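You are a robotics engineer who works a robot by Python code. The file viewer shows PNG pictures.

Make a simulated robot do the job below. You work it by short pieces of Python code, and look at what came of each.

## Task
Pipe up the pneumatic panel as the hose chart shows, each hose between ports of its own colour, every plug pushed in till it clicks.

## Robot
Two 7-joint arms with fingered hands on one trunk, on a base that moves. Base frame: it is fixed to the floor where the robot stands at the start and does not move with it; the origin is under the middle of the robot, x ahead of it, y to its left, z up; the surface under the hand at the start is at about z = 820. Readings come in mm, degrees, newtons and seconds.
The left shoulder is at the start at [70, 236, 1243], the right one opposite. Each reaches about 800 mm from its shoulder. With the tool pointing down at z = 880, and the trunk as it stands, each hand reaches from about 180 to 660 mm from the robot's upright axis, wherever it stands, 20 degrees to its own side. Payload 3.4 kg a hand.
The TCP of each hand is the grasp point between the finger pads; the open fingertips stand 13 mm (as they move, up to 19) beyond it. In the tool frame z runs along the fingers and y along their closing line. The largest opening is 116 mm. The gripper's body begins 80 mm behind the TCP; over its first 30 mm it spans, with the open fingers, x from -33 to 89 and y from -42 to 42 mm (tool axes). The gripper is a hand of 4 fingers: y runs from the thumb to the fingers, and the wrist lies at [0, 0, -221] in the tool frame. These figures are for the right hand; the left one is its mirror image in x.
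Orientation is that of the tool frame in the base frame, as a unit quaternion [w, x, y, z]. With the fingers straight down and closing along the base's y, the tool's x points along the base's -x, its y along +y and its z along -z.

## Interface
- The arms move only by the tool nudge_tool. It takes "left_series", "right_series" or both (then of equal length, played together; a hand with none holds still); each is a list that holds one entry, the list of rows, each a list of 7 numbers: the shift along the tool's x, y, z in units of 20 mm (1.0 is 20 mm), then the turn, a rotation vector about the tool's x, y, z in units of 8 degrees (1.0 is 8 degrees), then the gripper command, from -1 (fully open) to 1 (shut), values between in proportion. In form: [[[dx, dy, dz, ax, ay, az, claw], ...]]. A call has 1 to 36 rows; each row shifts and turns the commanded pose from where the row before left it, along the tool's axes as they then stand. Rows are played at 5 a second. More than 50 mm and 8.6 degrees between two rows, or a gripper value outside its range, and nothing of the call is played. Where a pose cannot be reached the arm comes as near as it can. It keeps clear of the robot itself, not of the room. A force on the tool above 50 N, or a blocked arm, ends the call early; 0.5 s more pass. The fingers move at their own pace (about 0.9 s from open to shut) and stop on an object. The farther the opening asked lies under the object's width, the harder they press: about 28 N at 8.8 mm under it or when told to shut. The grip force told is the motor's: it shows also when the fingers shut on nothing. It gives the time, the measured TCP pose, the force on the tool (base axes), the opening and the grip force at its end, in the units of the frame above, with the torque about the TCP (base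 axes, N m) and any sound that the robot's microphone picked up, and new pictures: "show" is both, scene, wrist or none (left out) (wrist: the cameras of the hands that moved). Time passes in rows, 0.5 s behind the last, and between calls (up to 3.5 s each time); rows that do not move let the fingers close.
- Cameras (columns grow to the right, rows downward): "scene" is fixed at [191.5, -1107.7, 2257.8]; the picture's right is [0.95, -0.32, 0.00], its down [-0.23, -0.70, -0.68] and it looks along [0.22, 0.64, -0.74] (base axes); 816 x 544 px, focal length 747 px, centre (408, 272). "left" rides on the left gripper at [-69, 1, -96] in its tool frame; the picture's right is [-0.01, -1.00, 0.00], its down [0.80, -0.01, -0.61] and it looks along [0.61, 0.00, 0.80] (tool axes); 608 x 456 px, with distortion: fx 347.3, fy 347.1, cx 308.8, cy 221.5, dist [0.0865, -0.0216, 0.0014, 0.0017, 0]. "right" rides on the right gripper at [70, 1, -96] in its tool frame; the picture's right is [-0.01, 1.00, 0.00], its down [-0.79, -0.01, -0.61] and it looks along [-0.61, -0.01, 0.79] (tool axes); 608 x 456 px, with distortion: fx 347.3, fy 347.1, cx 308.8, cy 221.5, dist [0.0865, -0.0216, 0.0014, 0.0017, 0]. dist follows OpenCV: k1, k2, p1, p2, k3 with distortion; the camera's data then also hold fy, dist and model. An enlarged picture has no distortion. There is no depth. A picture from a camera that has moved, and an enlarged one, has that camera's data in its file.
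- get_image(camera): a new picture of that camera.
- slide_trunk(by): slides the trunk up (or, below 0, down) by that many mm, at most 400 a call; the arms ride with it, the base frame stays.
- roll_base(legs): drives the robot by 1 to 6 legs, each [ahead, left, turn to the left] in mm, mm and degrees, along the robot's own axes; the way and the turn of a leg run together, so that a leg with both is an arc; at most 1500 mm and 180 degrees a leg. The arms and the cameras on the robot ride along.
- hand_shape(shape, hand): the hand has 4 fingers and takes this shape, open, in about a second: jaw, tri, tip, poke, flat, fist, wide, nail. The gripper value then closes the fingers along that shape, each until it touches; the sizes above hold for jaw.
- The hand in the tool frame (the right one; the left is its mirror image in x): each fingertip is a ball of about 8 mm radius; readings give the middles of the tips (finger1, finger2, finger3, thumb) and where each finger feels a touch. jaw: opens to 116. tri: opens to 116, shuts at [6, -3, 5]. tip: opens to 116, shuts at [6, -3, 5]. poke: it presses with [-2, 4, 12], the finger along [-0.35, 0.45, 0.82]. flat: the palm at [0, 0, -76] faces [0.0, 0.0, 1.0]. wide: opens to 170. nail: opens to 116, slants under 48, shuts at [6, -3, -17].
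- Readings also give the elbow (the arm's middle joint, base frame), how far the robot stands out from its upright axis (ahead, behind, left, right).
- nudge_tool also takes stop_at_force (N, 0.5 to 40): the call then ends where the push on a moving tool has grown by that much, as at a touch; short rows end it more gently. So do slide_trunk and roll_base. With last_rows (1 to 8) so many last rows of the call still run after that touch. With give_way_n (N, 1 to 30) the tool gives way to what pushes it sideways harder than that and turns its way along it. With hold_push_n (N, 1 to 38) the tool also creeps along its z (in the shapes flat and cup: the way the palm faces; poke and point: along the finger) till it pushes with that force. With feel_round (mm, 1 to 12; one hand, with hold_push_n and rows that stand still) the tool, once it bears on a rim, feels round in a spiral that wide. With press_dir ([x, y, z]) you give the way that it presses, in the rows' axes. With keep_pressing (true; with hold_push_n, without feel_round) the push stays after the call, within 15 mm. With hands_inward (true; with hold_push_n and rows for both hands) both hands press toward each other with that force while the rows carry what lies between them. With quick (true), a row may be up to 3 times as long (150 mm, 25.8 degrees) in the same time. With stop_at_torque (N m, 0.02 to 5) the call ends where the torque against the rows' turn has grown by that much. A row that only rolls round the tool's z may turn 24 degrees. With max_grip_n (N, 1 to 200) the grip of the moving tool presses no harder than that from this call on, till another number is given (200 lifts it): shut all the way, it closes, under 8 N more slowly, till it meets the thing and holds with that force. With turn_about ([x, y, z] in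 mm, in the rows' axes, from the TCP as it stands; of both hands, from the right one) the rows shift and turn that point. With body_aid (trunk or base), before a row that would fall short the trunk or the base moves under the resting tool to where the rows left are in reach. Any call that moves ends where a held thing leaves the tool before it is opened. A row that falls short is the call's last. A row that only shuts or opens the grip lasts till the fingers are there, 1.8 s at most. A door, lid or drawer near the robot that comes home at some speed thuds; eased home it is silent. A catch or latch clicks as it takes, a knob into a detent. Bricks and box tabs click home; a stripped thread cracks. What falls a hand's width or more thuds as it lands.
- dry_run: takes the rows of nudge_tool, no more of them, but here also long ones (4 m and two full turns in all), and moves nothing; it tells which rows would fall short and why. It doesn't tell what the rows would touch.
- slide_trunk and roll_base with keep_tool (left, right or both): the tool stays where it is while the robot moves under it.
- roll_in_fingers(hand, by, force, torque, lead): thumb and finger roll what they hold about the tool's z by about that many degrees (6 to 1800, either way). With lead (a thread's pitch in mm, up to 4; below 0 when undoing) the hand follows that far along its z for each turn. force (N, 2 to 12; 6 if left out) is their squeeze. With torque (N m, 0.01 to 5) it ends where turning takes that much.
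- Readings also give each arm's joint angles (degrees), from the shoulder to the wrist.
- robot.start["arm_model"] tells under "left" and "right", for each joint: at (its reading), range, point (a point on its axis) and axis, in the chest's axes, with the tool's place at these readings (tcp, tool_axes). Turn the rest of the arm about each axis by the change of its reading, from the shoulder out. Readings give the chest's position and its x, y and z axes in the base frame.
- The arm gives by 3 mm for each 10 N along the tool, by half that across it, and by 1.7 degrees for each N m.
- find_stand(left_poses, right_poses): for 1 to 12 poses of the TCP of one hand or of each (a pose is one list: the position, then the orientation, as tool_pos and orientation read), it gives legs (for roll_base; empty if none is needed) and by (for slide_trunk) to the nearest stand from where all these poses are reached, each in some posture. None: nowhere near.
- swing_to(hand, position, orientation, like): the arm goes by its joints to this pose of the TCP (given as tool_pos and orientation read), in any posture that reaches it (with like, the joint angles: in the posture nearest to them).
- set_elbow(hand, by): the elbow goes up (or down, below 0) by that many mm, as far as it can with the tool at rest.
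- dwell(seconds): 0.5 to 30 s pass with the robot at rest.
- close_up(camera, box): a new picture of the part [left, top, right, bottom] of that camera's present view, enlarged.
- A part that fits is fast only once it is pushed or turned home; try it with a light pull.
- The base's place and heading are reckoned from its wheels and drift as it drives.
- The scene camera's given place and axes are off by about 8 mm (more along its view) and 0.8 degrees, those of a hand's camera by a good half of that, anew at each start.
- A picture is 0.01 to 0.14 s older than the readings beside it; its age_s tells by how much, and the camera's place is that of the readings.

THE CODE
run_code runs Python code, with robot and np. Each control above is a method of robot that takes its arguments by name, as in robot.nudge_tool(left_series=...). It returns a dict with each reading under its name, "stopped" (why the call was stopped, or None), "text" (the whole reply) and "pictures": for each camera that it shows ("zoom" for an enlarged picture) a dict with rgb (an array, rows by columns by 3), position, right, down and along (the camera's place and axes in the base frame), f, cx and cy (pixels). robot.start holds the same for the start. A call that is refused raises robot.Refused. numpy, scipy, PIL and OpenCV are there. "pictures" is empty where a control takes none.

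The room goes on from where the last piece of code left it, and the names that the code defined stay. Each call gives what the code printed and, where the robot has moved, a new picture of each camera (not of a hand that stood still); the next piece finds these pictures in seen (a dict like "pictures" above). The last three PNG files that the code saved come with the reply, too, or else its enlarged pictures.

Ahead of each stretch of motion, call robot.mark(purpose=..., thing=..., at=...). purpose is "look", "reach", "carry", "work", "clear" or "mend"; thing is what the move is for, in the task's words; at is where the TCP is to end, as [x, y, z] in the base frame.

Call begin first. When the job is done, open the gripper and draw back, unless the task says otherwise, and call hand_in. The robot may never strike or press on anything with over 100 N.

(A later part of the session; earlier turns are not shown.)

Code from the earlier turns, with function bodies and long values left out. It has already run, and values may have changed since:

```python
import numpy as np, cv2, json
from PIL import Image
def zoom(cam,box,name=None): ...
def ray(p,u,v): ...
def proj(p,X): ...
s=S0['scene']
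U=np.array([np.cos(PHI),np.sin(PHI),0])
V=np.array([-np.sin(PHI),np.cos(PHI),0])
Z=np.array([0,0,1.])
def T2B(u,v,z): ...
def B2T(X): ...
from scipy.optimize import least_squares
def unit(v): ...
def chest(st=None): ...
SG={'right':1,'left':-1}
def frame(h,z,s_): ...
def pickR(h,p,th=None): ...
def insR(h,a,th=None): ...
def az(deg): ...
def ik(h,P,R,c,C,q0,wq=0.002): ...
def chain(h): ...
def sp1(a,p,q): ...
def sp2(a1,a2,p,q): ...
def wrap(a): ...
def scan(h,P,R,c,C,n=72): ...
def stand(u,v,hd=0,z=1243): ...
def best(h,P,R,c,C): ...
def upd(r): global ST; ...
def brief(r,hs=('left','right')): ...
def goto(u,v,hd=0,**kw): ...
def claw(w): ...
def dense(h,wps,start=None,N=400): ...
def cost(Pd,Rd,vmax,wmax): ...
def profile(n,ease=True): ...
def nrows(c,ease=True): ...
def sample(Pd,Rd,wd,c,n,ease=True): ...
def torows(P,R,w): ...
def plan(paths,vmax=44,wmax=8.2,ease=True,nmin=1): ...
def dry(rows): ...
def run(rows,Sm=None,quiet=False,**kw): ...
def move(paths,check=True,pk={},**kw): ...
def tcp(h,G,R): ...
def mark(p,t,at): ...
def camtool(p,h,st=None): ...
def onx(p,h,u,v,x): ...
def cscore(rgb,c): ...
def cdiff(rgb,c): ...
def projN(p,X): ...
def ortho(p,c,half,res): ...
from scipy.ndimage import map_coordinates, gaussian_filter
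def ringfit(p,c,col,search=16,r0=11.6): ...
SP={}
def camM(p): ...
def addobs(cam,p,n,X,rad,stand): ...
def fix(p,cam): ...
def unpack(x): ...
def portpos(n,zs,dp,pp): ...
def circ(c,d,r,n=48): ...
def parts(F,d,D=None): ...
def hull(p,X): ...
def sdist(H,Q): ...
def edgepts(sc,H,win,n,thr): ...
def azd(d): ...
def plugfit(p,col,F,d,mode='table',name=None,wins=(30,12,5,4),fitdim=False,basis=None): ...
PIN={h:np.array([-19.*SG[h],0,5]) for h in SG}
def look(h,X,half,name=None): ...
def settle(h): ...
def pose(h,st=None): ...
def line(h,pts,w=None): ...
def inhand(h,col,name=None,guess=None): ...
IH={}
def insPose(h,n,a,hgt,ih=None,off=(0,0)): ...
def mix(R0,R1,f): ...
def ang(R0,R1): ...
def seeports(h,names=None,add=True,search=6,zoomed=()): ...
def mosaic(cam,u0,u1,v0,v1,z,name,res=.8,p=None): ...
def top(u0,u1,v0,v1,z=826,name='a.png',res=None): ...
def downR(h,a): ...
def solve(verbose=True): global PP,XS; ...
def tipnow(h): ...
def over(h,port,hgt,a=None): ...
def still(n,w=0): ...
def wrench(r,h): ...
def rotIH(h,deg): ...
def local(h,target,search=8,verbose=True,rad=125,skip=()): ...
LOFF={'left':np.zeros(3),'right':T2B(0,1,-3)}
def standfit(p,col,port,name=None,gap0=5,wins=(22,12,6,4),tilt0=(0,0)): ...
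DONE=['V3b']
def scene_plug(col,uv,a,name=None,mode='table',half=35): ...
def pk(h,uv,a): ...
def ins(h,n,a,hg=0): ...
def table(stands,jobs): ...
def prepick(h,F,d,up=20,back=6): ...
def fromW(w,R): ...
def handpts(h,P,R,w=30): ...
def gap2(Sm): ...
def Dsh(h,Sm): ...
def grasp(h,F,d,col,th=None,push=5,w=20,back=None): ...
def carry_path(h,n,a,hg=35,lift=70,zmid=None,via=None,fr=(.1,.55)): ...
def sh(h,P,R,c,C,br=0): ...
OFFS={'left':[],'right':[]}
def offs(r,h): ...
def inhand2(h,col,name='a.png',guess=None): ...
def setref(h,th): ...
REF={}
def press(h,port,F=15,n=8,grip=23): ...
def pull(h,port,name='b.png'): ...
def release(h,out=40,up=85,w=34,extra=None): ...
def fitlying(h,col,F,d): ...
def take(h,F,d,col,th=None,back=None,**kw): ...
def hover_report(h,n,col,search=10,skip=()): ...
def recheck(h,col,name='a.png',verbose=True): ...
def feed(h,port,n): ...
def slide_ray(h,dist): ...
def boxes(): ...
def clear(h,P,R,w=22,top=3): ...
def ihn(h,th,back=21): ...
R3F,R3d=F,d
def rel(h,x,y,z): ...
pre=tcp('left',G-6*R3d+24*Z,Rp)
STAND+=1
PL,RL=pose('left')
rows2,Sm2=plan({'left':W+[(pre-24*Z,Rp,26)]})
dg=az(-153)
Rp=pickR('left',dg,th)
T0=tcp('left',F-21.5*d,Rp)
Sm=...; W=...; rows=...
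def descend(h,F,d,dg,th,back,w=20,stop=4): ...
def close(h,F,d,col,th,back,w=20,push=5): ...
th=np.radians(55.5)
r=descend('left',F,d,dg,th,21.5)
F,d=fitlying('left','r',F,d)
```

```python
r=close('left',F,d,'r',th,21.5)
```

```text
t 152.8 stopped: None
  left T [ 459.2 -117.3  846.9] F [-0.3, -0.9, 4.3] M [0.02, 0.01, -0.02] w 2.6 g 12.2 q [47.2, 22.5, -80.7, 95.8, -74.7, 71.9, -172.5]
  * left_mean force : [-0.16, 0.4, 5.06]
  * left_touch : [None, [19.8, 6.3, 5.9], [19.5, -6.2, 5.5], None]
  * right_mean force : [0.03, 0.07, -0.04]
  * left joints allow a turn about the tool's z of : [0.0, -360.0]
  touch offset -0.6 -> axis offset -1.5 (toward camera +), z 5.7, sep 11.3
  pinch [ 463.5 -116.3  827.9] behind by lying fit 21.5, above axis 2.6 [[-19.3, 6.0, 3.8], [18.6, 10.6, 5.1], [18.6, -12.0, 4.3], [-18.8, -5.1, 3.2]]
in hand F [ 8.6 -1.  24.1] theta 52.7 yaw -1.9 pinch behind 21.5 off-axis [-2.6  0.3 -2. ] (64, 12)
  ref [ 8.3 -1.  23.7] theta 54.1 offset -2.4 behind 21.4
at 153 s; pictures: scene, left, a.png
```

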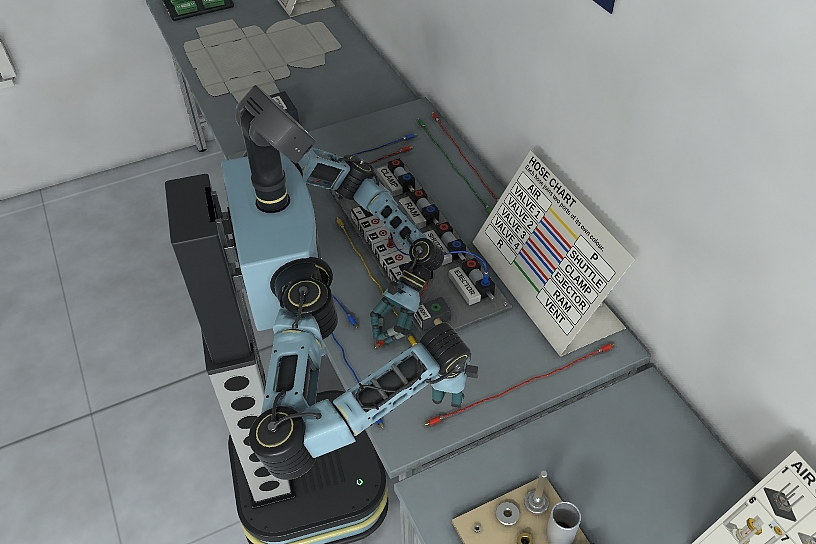

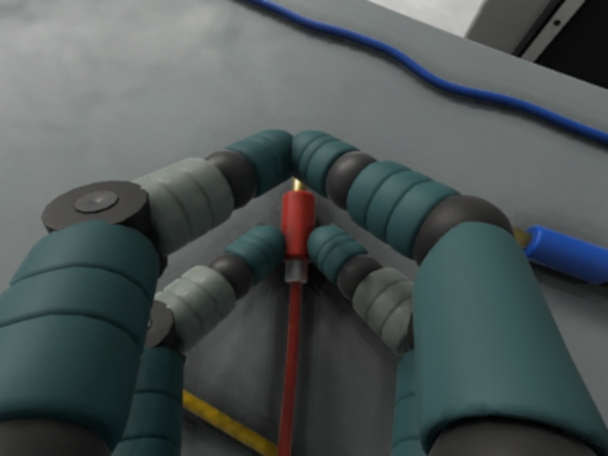

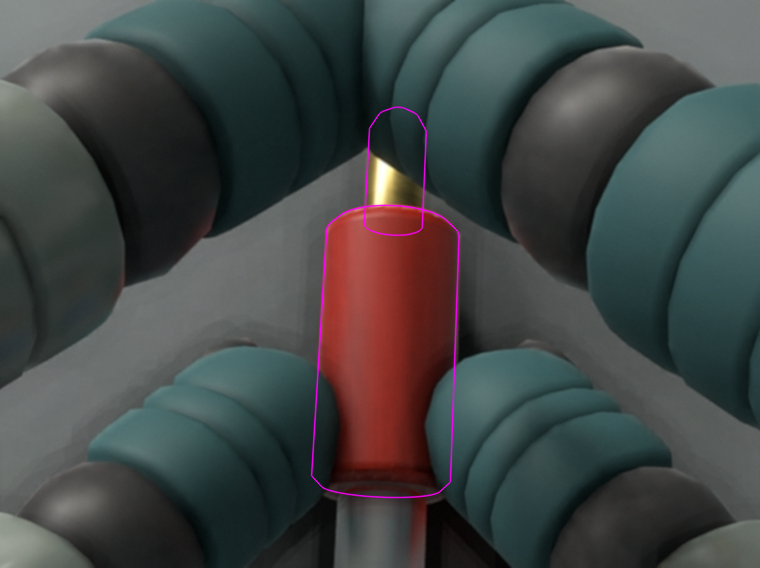

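```python
P0,R0=pose('left');LOFF['left']=T2B(0,-4,1)
P,R=insPose('left','EJr',-178,42);P=P+LOFF['left']
W=[(P0+T2B(8,2,65),mix(R0,R,.12)),(T2B(545,-70,945),mix(R0,R,.55)),(T2B(660,-30,945),mix(R0,R,.95)),(P,R)]
rows,Sm=plan({'left':W},vmax=30,wmax=7);print([clear('left',a,b,6,1)[0][:2] for a,b in zip(*Sm['left'][:2])])
mark('carry','red hose plug to ejector',P-55*Z)
if dry(rows):
    r=run(rows,Sm);offs(r,'left')
    port=hover_report('left','EJr','r')
    sz=zoom('scene',[340,170,520,350],'b.png')
```

```text
[(3, 'VENT'), (18, 'VENT'), (40, 'VENT'), (57, 'VENT'), (64, 'VENT'), (64, 'VENT'), (61, 'VENT'), (60, 'VENT'), (61, 'VENT'), (64, 'VENT'), (65, 'VENT'), (64, 'VENT'), (65, 'VENT'), (66, 'VENT'), (61, 'valves'), (59, 'valves'), (63, 'plugEJb'), (53, 'EJ'), (48, 'EJ')]
18 rows; every row is in reach
t 157.0 stopped: None
  left T [731.7 -22.3 938. ] F [-1.4, 0.1, -0.4] M [0.02, 0.01, 0.01] w 2.6 g 11.7 q [89.7, 28.7, -102.6, 116.1, -131.9, 84.4, -165.2]
  * left_touch : [None, [19.7, 6.0, 5.7], [19.0, -6.4, 5.1], None]
  * left joints allow a turn about the tool's z of : [30.0, -360.0]
  err left [ 0.7  0.7 -3.1] 0.4
  touch offset -0.4 -> axis offset -0.8 (toward camera +), z 5.4, sep 11.3
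  recheck: pitch 4.5 lateral -0.1 yaw 1.2 axial 0.0 69 16
  local shift [-2.7 -7.   1. ] rot [0.1 0.  0. ] [('SHb', 72, 0.1, 11.56), ('EJr', 72, 0.0, 11.48)]
  port - tip [ -6.   -3.3 -39. ] dir [  8.1  -1.2 -99.7]
at 157 s; pictures: scene, left, a.png, b.png
```

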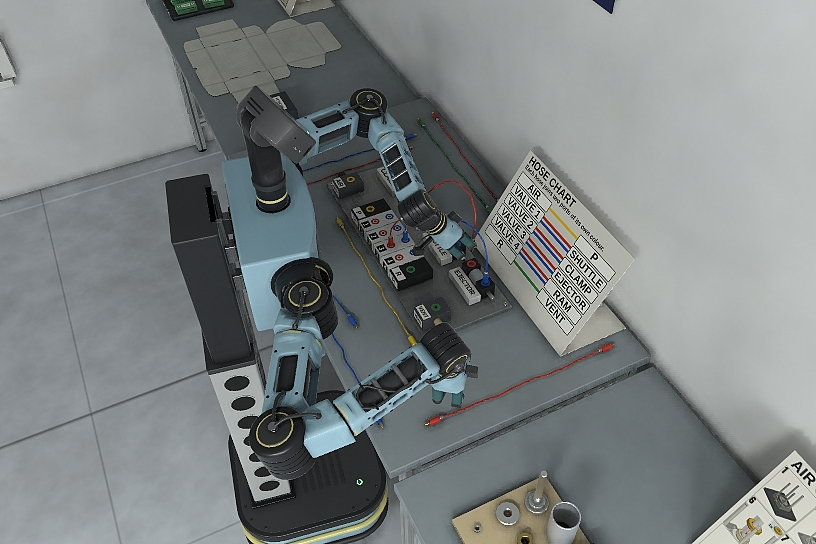

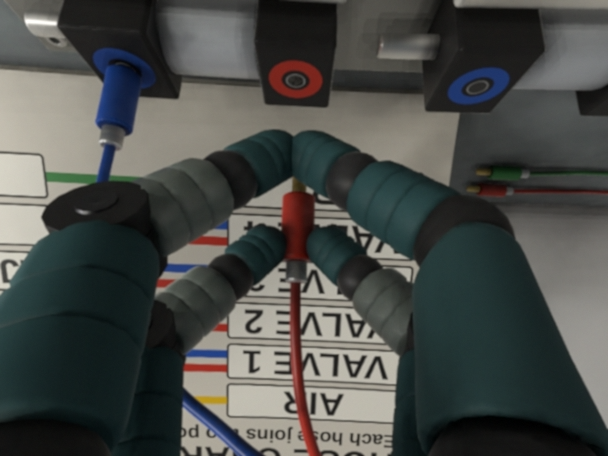

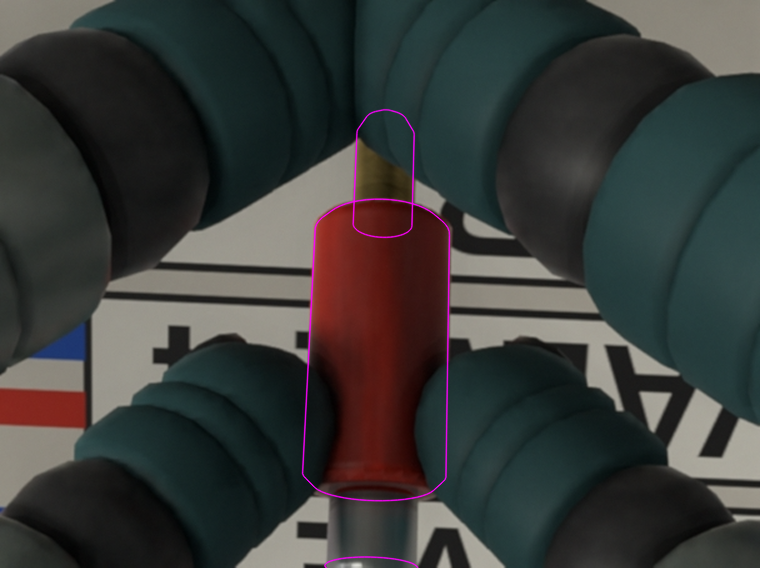

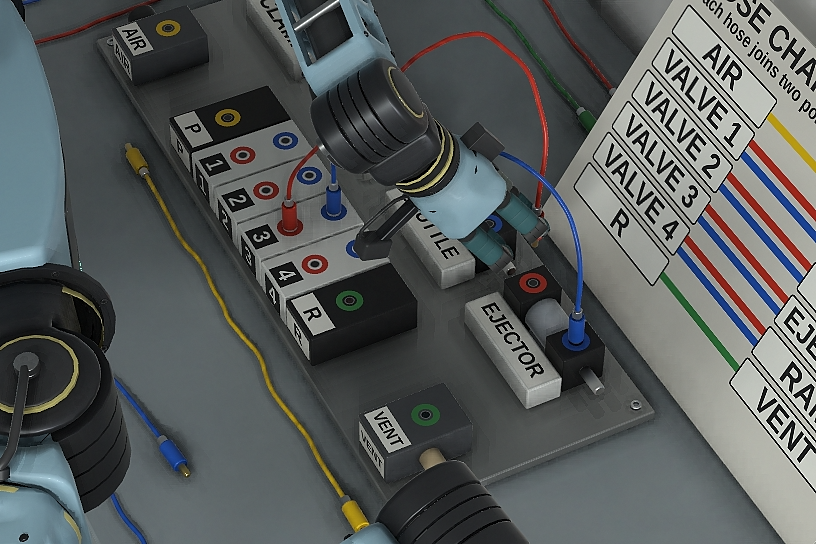

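```python
IH['left']=REF['left'];tip,dd=tipnow('left');print('by ref: port - tip',B2T(port-tip))
q=look('scene',PP['EJr']+35*Z,45)
f=ringfit(q,PP['EJr'],'r',8);sh_=f[0]-port;print(B2T(f[0]-PP['EJr']),f[1:])
im=cv2.resize(q['rgb'],None,fx=1.5,fy=1.5,interpolation=cv2.INTER_CUBIC)
B,Pn=parts(tip-12.2*dd+sh_,dd)
for H in(hull(q,B),hull(q,Pn),hull(q,circ(tip-46*dd+sh_,dd,4.2))):cv2.polylines(im,[np.round((H+.5)*1.5*16-8).astype(np.int32)],True,(255,0,255),1,cv2.LINE_AA,4)
Image.fromarray(im).save('a.png');print((proj(q,tip+U)-proj(q,tip))*1.5)
```

```text
by ref: port - tip [ -3.4  -3.7 -38.9]
[-0.9 -1.7  0. ] (np.float64(11.54834839221107), 72)
[ 7.8 -2.9]
at 157 s; pictures: a.png
```

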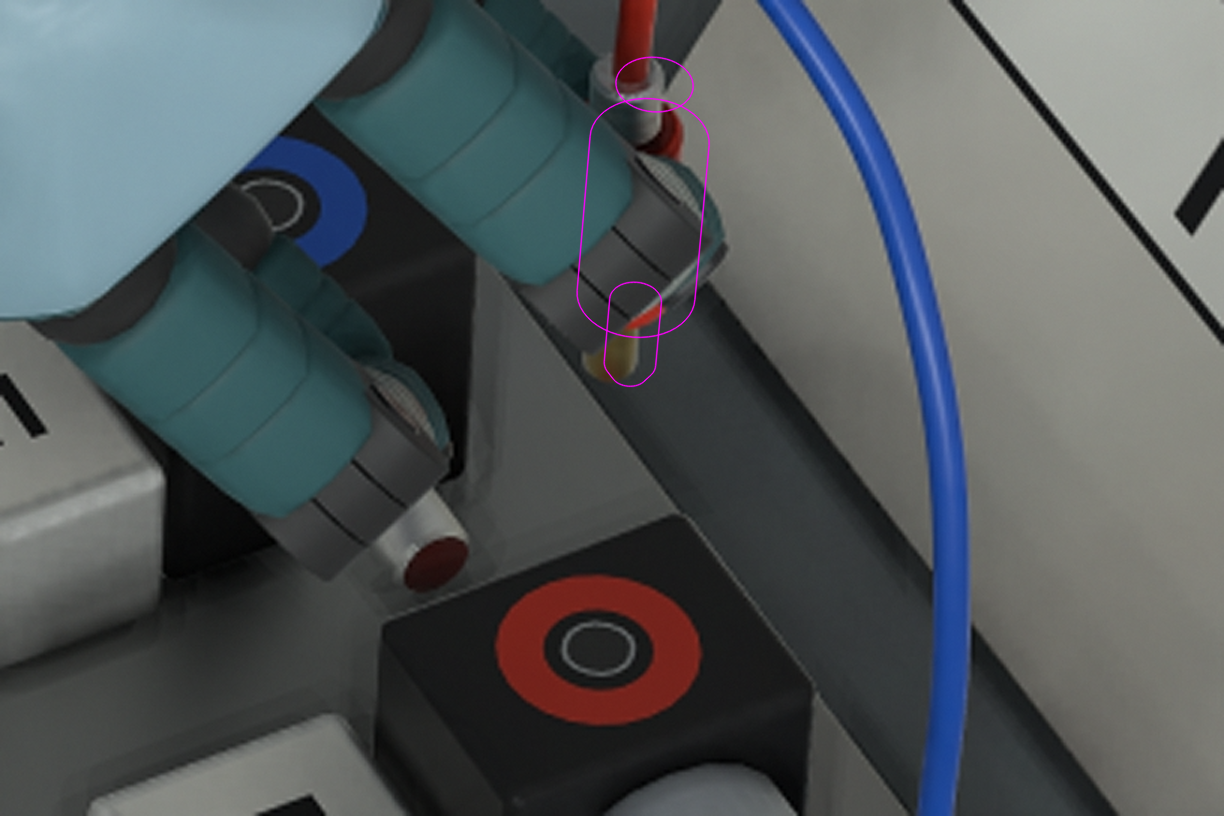

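```python
slide_ray('left',-3.1);print('port - tip',B2T(port-tipnow('left')[0]))
def lower(h,port,hg=3):
    P,R=over(h,port,hg);r=move({h:[(P,R)]},check=False,pk=dict(vmax=14),quiet=True);print('  port - tip',B2T(port-tipnow(h)[0]),r[h+'_ft_force']);return r
print(clear('left',*over('left',port,-13),6))
r=lower('left',port)
r,dep=feed('left',port,'EJr')
q=look('scene',PP['EJr']+20*Z,45,'b.png')
```

```text
port - tip [ -0.6  -3.7 -40.3]
[(4, 'EJlabel', 27), (5, 'EJ', 27), (9, 'EJbarrel', 18)]
  err left [ 2.  -1.3  0.7] 0.2
  port - tip [-1.9  1.4 -3.6] [-0.2, 0.5, 0.9]
t 159.8 stopped: None
  left T [731.1 -26.6 890.2] F [-1.7, 0.0, 3.4] M [0.04, -0.05, 0.02] w 3.0 g 19.9 q [90.2, 24.7, -112.2, 112.5, -135.3, 77.6, -158.4]
  * left_touch : [None, [19.3, 4.7, 5.1], [19.6, -6.2, 5.0], None]
  * left joints allow a turn about the tool's z of : [40.0, -360.0]
  touch offset -0.5 -> axis offset -0.9 (toward camera +), z 5.0, sep 10.6
  tip - port [-0.9  0.7 -6.2]
at 160 s; pictures: scene, left, a.png, b.png
```

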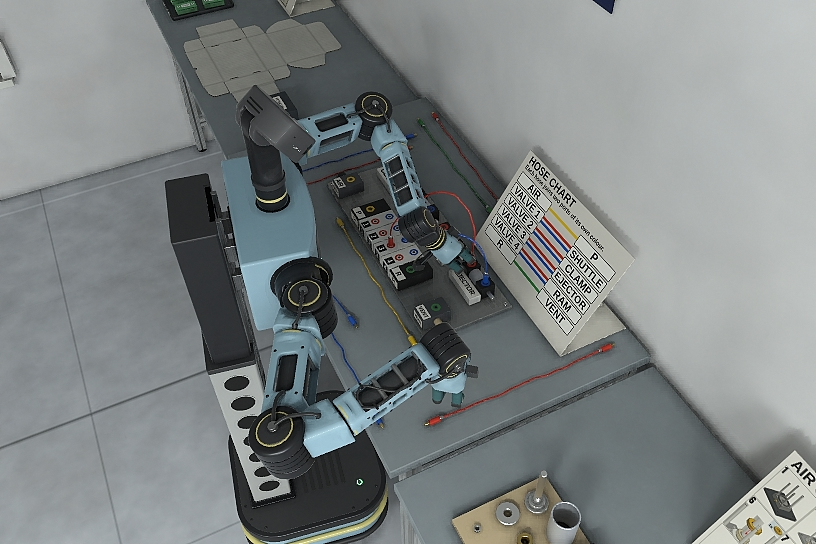

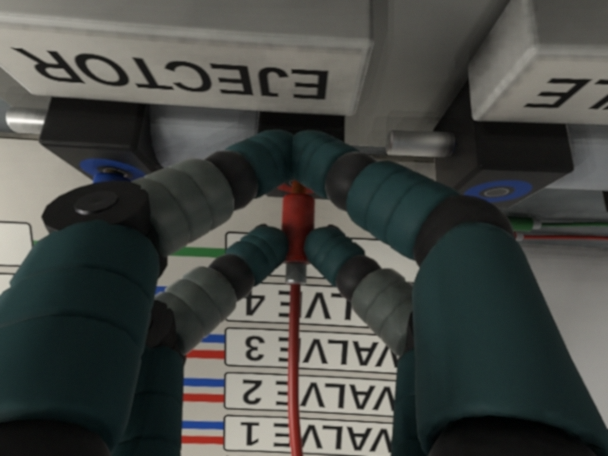

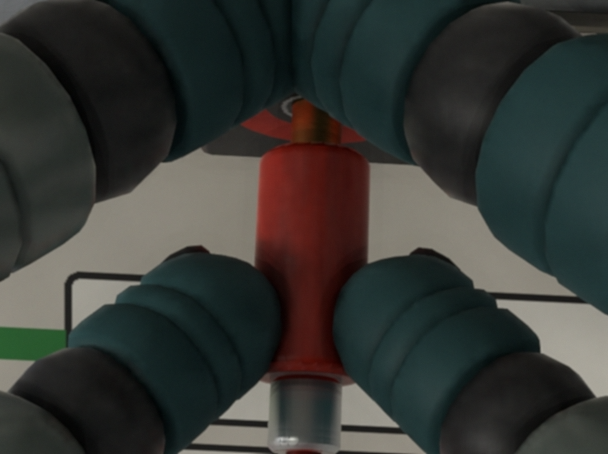

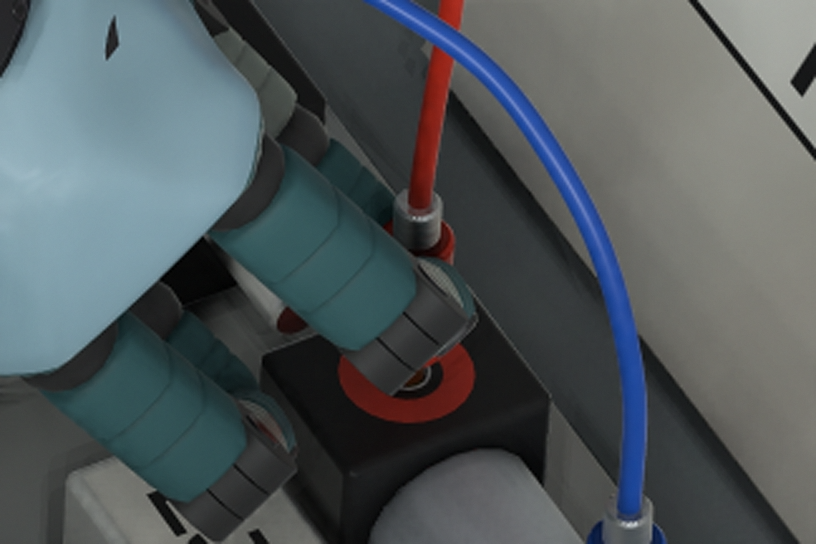

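```python
r=press('left',port,16,12);q=look('left',port+15*Z,26,'a.png');q=look('scene',PP['EJr']+20*Z,45,'c.png')
if r.get('heard'): r=pull('left',port)
```

```text
t 162.4 stopped: None
  left T [729.7 -27.5 883.5] F [-6.1, -0.4, 14.4] M [0.09, -0.42, 0.05] w 2.2 g 22.4 q [89.3, 24.1, -113.1, 112.1, -137.1, 77.5, -157.2]
  * left_mean force : [-3.22, 0.32, 10.29]
  * left_touch : [None, [22.6, 5.2, 9.3], [23.0, -5.5, 10.2], None]
  * right_mean force : [-0.06, 0.0, -0.08]
  * left joints allow a turn about the tool's z of : [40.0, -360.0]
  touch offset -3.8 -> axis offset -26.4 (toward camera +), z 9.8, sep 6.2
  tip - port [ -4.9  -0.3 -11.4]
at 162 s; pictures: scene, left, a.png, c.png
```

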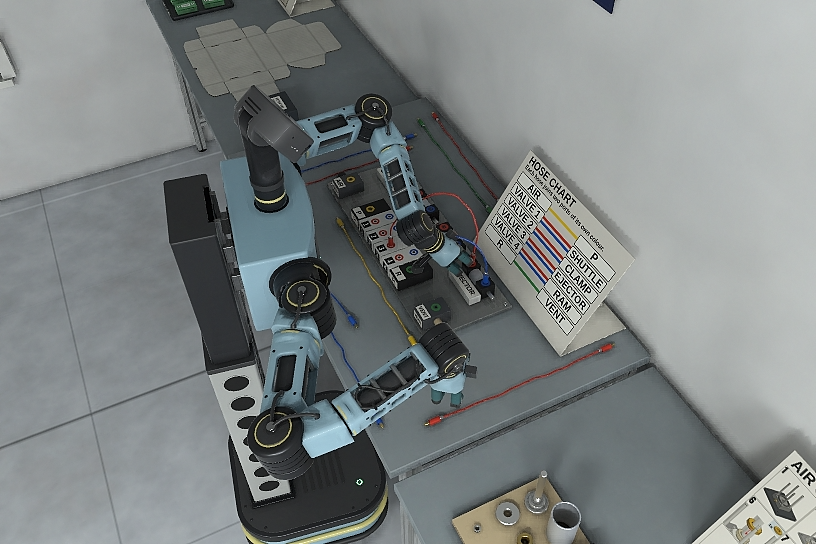

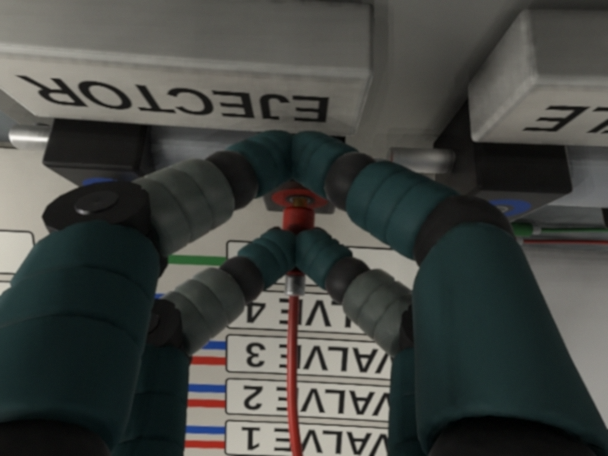

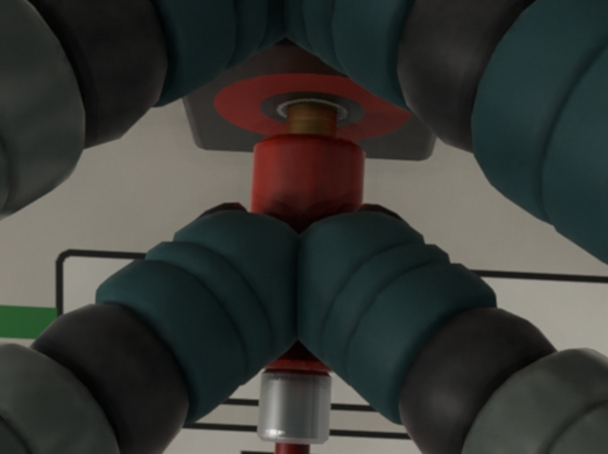

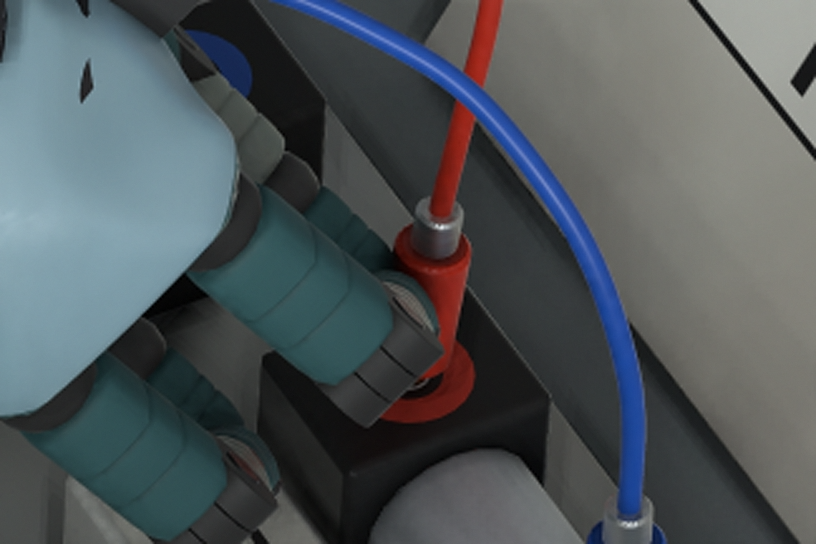

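```python
P0,R0=pose('left');ih75=ihn('left',76,20)
def aroundR(h,R0,lean):
    a=unit(R0[:,0]*SG[h]*[1,1,0]);return insR(h,a,np.radians(90-lean))
R1=aroundR('left',R0,14);G0=P0+R0@PIN['left'];G1=port+25.5*Z
mark('mend','red hose plug in ejector',tcp('left',G1,R1))
pts=[(tcp('left',G0+3*Z,R0),R0,22)]
for f in(.25,.55,.85,1):
    R=mix(R0,R1,f);pts.append((tcp('left',G0+3*Z+(G1+4*Z-G0-3*Z)*f,R),R,22))
rows,Sm=line('left',pts);print(dry(rows))
r=run(rows,Sm,max_grip_n=12)
port=local('left','EJr');q=look('left',port+18*Z,28,'a.png');qs=look('scene',PP['EJr']+20*Z,45,'b.png')
P,R=pose('left');print('pinch',B2T(P+R@PIN['left']-port))
```

```text
5 rows; left hand would fall short: row 5 (row 5: joint 7 at its end (1 is at the shoulder); short by 1.0 mm and 3.0 degrees; another posture of the arm reaches the last pose; with body_aid the robot looks for a place from which the rows are in reach)
False
t 164.1 stopped: None
  left T [734.2 -25.6 890.3] F [-0.1, 0.5, -0.1] M [-0.01, -0.02, -0.01] w 21.8 g 0.1 q [115.2, 11.3, -134.0, 100.7, -89.0, 50.3, -172.5]
  * left hand out of reach, approached as far as the arm can : row 5 (row 5: joint 7 at its end (1 is at the shoulder); short by 2.0 mm and 3.0 degrees)
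  * left joints allow a turn about the tool's z of : [0.0, -340.0]
  err left [  3.5   2.7 -11.2] 3.1
  local shift [-1.6 -5.1  1.1] rot [0. 0. 0.] [('EJr', 48, 0.1, 11.55)]
pinch [ 2.4  0.9 19.3]
at 164 s; pictures: scene, left, a.png, b.png
```

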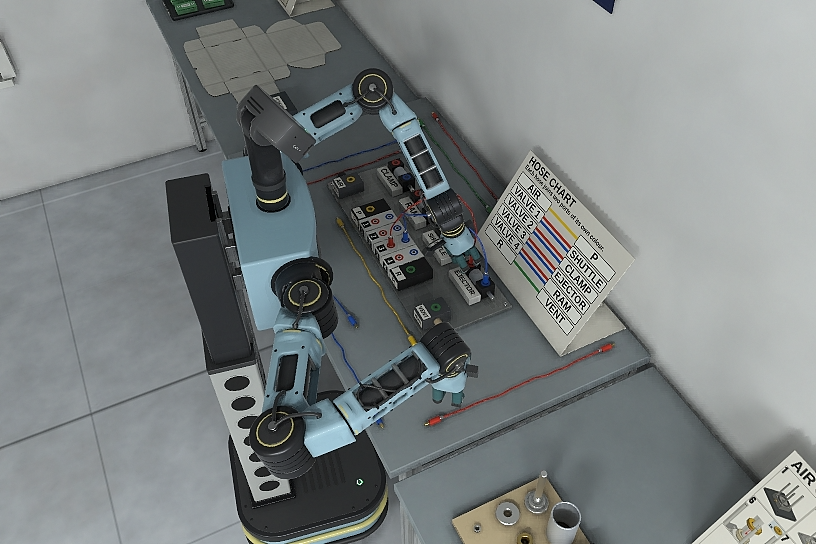

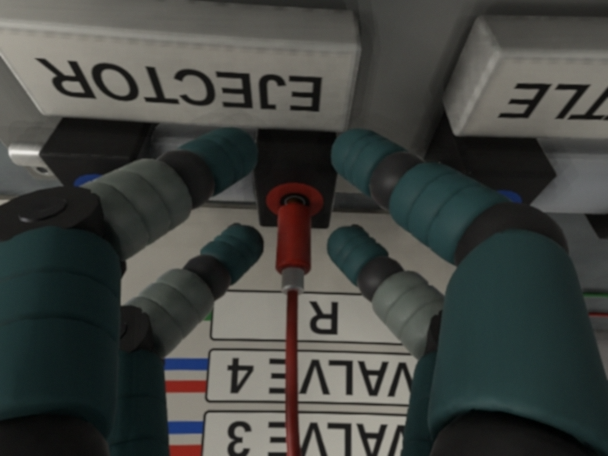

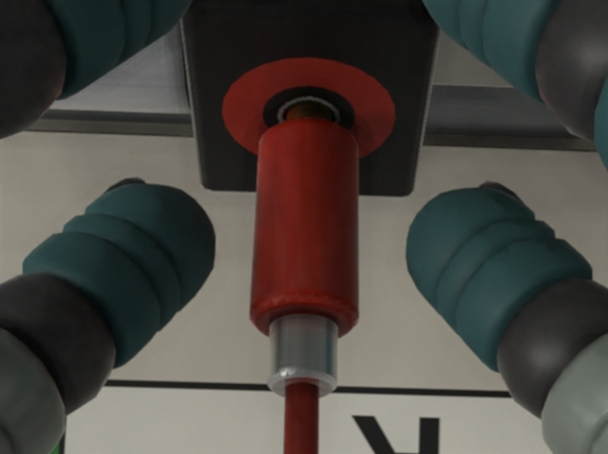

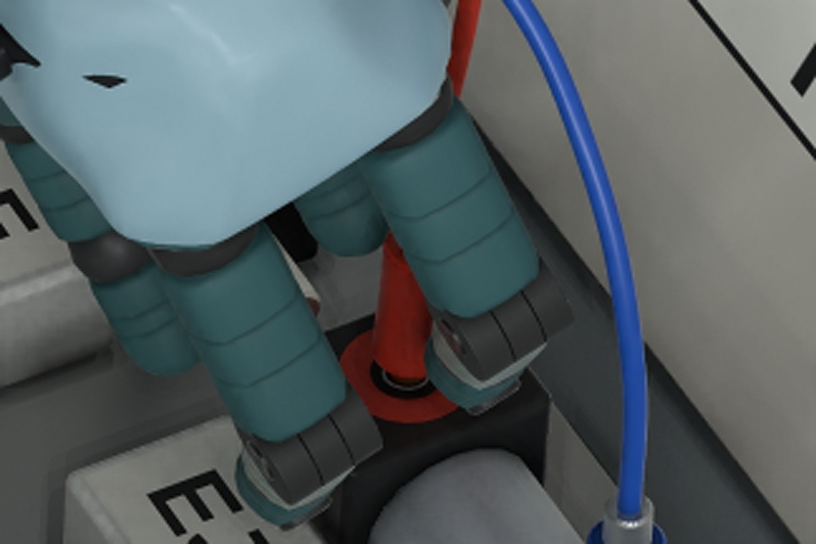

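```python
def standfit2(views,col,gap0=4,tilt0=(0,0),wins=(16,8,4,3)):
    SB=[gaussian_filter(np.clip(cscore(p['rgb'],col),0,.3),1) for p,_,_ in views]
    def get(x,port):
        d=unit(-Z-U*x[1]/30-V*x[2]/30);return port-2*Z+U*x[3]+V*x[4]-(x[0]+2)*d,d
    x=np.array([gap0,tilt0[0],tilt0[1],0,0.])
    for win in wins:
        Q=[]
        for (p,port,_),sb in zip(views,SB):
            F,d=get(x,port);Hb=hull(p,parts(F,d)[0]);Hr=hull(p,circ(port,Z,11.9));Hi=hull(p,circ(port,Z,5.9));Hf=hull(p,np.vstack([circ(F-26*d,d,5.3),circ(F-36*d,d,5.3)]))
            Qb=edgepts(sb,Hb,win,160,.05);Qb=Qb[sdist(Hf,Qb)>2];Q.append(Qb[(sdist(Hr,Qb)>2)|(sdist(Hi,Qb)<0)])
        def f(x): return np.concatenate([sdist(hull(p,parts(*get(x,port))[0]),Qb)/(p['f']/((port-p['position'])@p['along']))/.1 for (p,port,_),Qb in zip(views,Q)]+[x[3:]/.15,x[:3]/20])
        def jac(x): return np.array([(f(x+.02*e)-f(x-.02*e))/.04 for e in np.eye(len(x))]).T
        x=least_squares(f,x,jac,loss='cauchy',f_scale=2.5,max_nfev=25).x
    for p,port,name in views:
        F,d=get(x,port);im=cv2.resize(p['rgb'],None,fx=1.25,fy=1.25,interpolation=cv2.INTER_CUBIC)
        for H in(hull(p,parts(F,d)[0]),hull(p,circ(F-34.5*d,d,4.2))):cv2.polylines(im,[np.round((H+.5)*1.25*16-8).astype(np.int32)],True,(255,0,255),1,cv2.LINE_AA,4)
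        Image.fromarray(im).save(name)
    print('  stands: gap %.1f lean u %.1f v %.1f deg'%(x[0],np.degrees(np.arctan(x[1]/30)),np.degrees(np.arctan(x[2]/30))),x[3:],[len(q_) for q_ in Q])
    return get(x,views[0][1])
SPORT={}
def sport(n):
    if n not in SPORT:
        o,d=ray(fix(s,'scene'),*proj(s,T2B(*SP[n])));SPORT[n]=o+d*(PP[n][2]-o[2])/d[2]
    return SPORT[n]
F,d=standfit2([(q,port,'a.png'),(qs,sport('EJr'),'b.png')],'r',4,(2,0))
print('axis at 20:',B2T(F-20*d-port))
```

```text
stands: gap 3.5 lean u 2.0 v 1.1 deg [ 0.7 -0.3] [112, 53]
axis at 20: [ 1.6  0.2 23.5]
at 164 s; pictures: a.png, b.png
```

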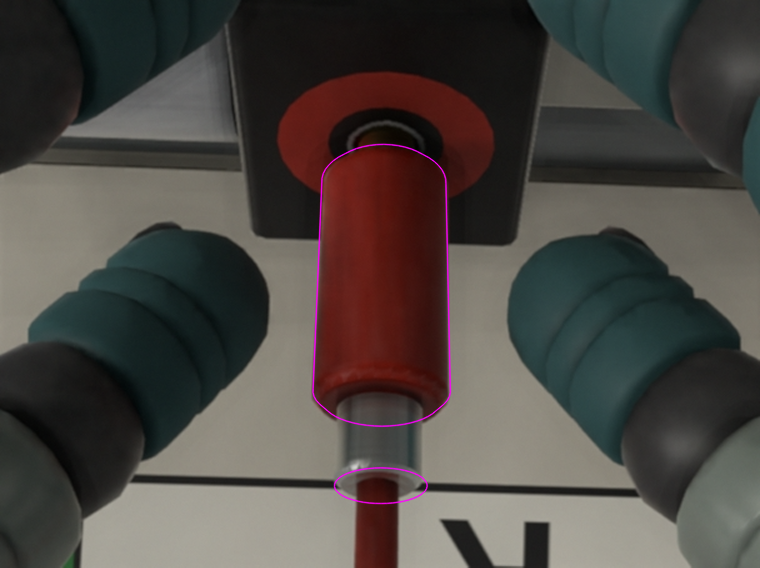

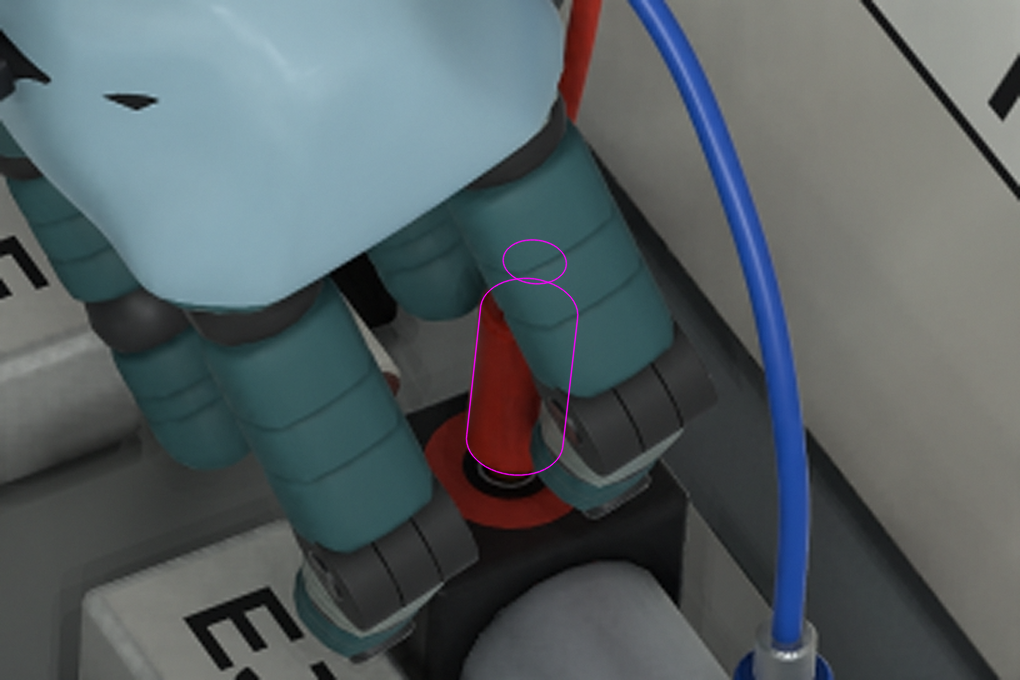

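```python
def regrip(h,G,R,w=20):
    P0,R0=pose(h);T0=tcp(h,G,R);OFFS[h]=[]
    rows,Sm=line(h,[((P0+T0)/2,mix(R0,R,.5),w+1),(T0,R,w),(T0,R,w)]);run(rows,quiet=True)
    P,R1=pose(h);e=P+R1@PIN[h]-G;print('  pinch err',B2T(e))
    cor=R1.T@(-e)/20 if np.linalg.norm(e)>1 else np.zeros(3)
    r=run({h:[[*map(float,cor),0,0,0,claw(w-2)]]+still(1,w-2)+still(2)},max_grip_n=12);return r,offs(r,h)
G=F-20*d
r,o=regrip('left',G,insR('left',az(-170),np.radians(75)))
P,R=pose('left');IH['left']=(R.T@(F-P),R.T@d);print('pinch',B2T(P+R@PIN['left']-port))
q=look('left',port+18*Z,28,'a.png')
```

```text
pinch err [-1.9 -1.4  0.4]
t 167.0 stopped: None
  left T [736.3 -28.9 894.5] F [-0.9, 0.6, -0.7] M [0.0, 0.02, 0.0] w 3.7 g 12.0 q [109.3, 13.8, -126.8, 96.7, -89.4, 59.2, -169.1]
  * left_mean force : [0.02, 0.07, -0.21]
  * left_touch : [None, [19.1, 7.0, 3.7], [18.3, -5.6, 3.9], None]
  * right_mean force : [-0.06, 0.11, -0.12]
  * left joints allow a turn about the tool's z of : [0.0, -340.0]
  touch offset 0.3 -> axis offset 0.6 (toward camera +), z 3.8, sep 11.8
pinch [ 1.9 -1.  22.1]
at 167 s; pictures: scene, left, a.png
```

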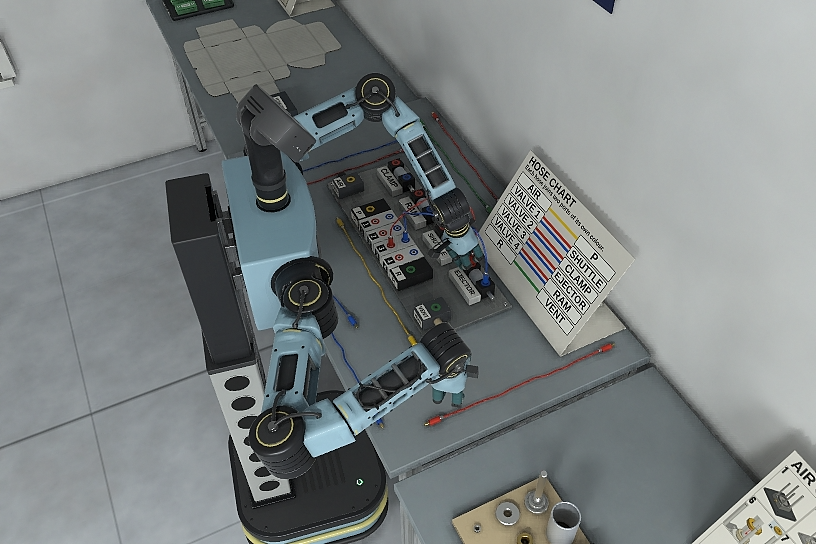

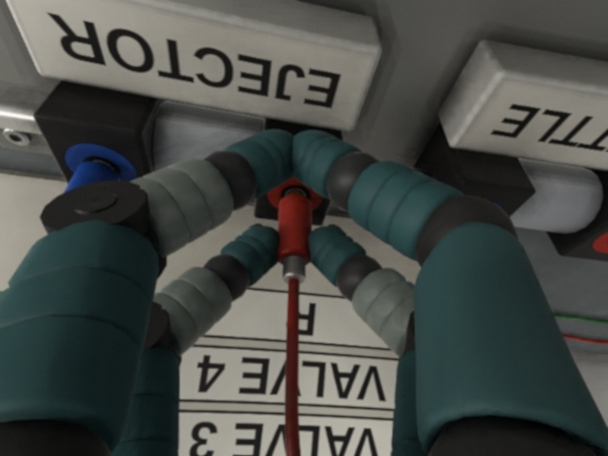

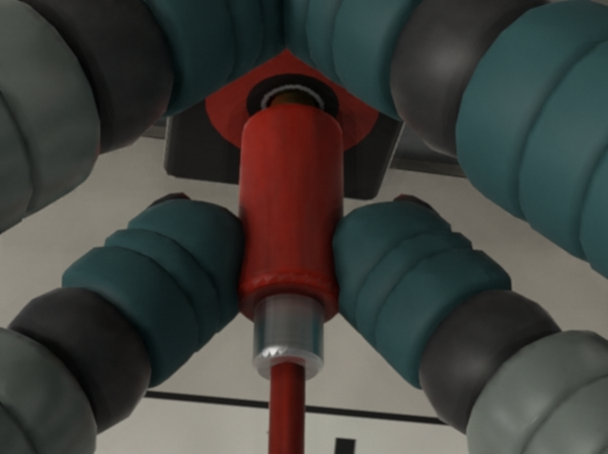

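```python
def press(h,port,F=15,n=11,grip=24):
    P,R=pose(h);a=unit(R[:,0]*SG[h]*[1,1,0]);lean=np.arccos(-R[2,2])
    pd=[float(x) for x in R.T@unit(-Z-a*.25*lean)]
    r=run({h:still(n)},hold_push_n=F,press_dir=pd,max_grip_n=grip);offs(r,h)
    print('  tip - port',B2T(tipnow(h)[0]-port));look(h,port+15*Z,26,'a.png');return r
def pull(h,port,name='b.png'):
    P,R=pose(h);a=unit(R[:,0]*SG[h]*[1,1,0]);lean=np.arccos(-R[2,2]);pd=[float(x) for x in R.T@unit(Z+a*.25*lean)]
    r=run({h:still(6)},hold_push_n=3,press_dir=pd,max_grip_n=20,quiet=True)
    e=tipnow(h)[0]-port;print('  pull:',r[h+'_mean force'],r[h+'_ft_force'],r.get('heard'),'tip - port',B2T(e));look(h,port+15*Z,26,name);return r
mark('work','red hose plug into ejector',pose('left')[0]-4*Z)
r=run({'left':still(2)},max_grip_n=22,quiet=True)
r=press('left',port)
if r.get('heard'): r=pull('left',port)
```

```text
t 170.2 stopped: None
  left T [734.9 -28.4 887.3] F [-2.1, 0.2, 14.6] M [0.05, -0.29, 0.02] w 4.0 g 23.5 q [108.5, 13.3, -127.3, 96.1, -90.7, 58.6, -168.2]
  * left_mean force : [-0.98, 0.3, 10.41]
  * left_touch : [None, [18.8, 6.9, 3.9], [18.8, -6.1, 3.3], None]
  * right_mean force : [0.15, -0.05, 0.01]
  * left joints allow a turn about the tool's z of : [0.0, -340.0]
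  * heard : snap
  touch offset 0.2 -> axis offset 0.4 (toward camera +), z 3.6, sep 11.8
  tip - port [  2.6  -0.2 -13.2]
  pull: [-1.44, -0.49, -2.02] [-0.8, -0.4, -5.3] None tip - port [  1.2  -1.1 -11. ]
at 172 s; pictures: scene, a.png, b.png
```

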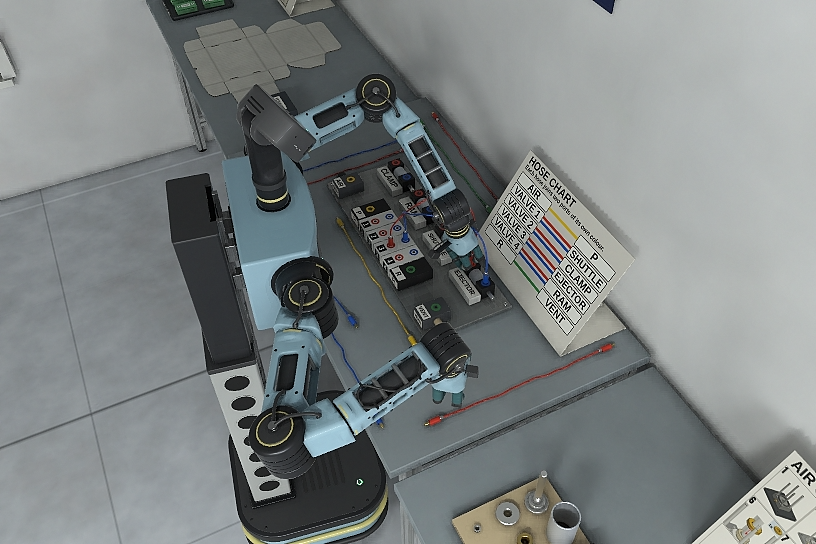

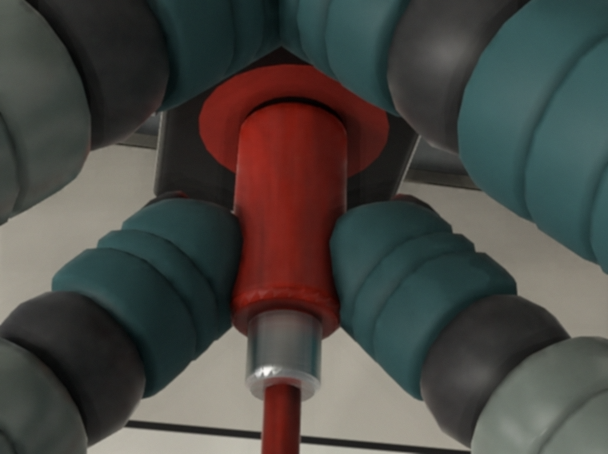

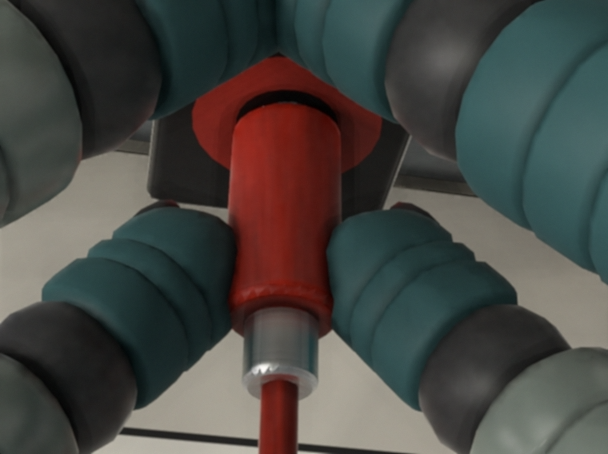

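```python
DONE.append('EJr')
P0,R0=pose('left');G0=P0+R0@PIN['left'];pb=port+(PP['EJb']-PP['EJr']);R1=insR('left',az(-145),np.radians(75))
mark('mend','blue hose plug in ejector',tcp('left',pb+22*Z,R1))
rows,Sm=line('left',[(P0,R0,24)]);run(rows,quiet=True)
W=[(tcp('left',G0+T2B(-42,-8,12),mix(R0,R1,.3)),mix(R0,R1,.3),26),(tcp('left',pb+38*az(-165)+33*Z,R1),R1,28),(tcp('left',pb+16*az(-145)+27*Z,R1),R1,28)]
r=move({'left':W},pk=dict(vmax=25))
portb=local('left','EJb');q=look('left',portb+18*Z,28);qs=look('scene',PP['EJb']+20*Z,45)
F,d=standfit2([(q,portb,'a.png'),(qs,sport('EJb'),'b.png')],'b',2,(0,0))
```

```text
8 rows; every row is in reach
t 175.3 stopped: None
  left T [ 721.5 -117.2  900.7] F [-0.3, -0.4, 0.0] M [0.0, 0.01, 0.0] w 26.8 g 0.0 q [102.7, -5.7, -120.7, 73.4, -81.1, 71.3, -148.7]
  * left joints allow a turn about the tool's z of : [20.0, -310.0]
  err left [0.8 0.4 1. ] 0.2
  local shift [-0.9 -7.7  1.5] rot [0. 0. 0.] [('EJb', 52, 0.0, 11.51)]
  stands: gap -0.6 lean u 9.0 v 7.6 deg [1.8 1. ] [109, 0]
at 175 s; pictures: scene, left, a.png, b.png
```

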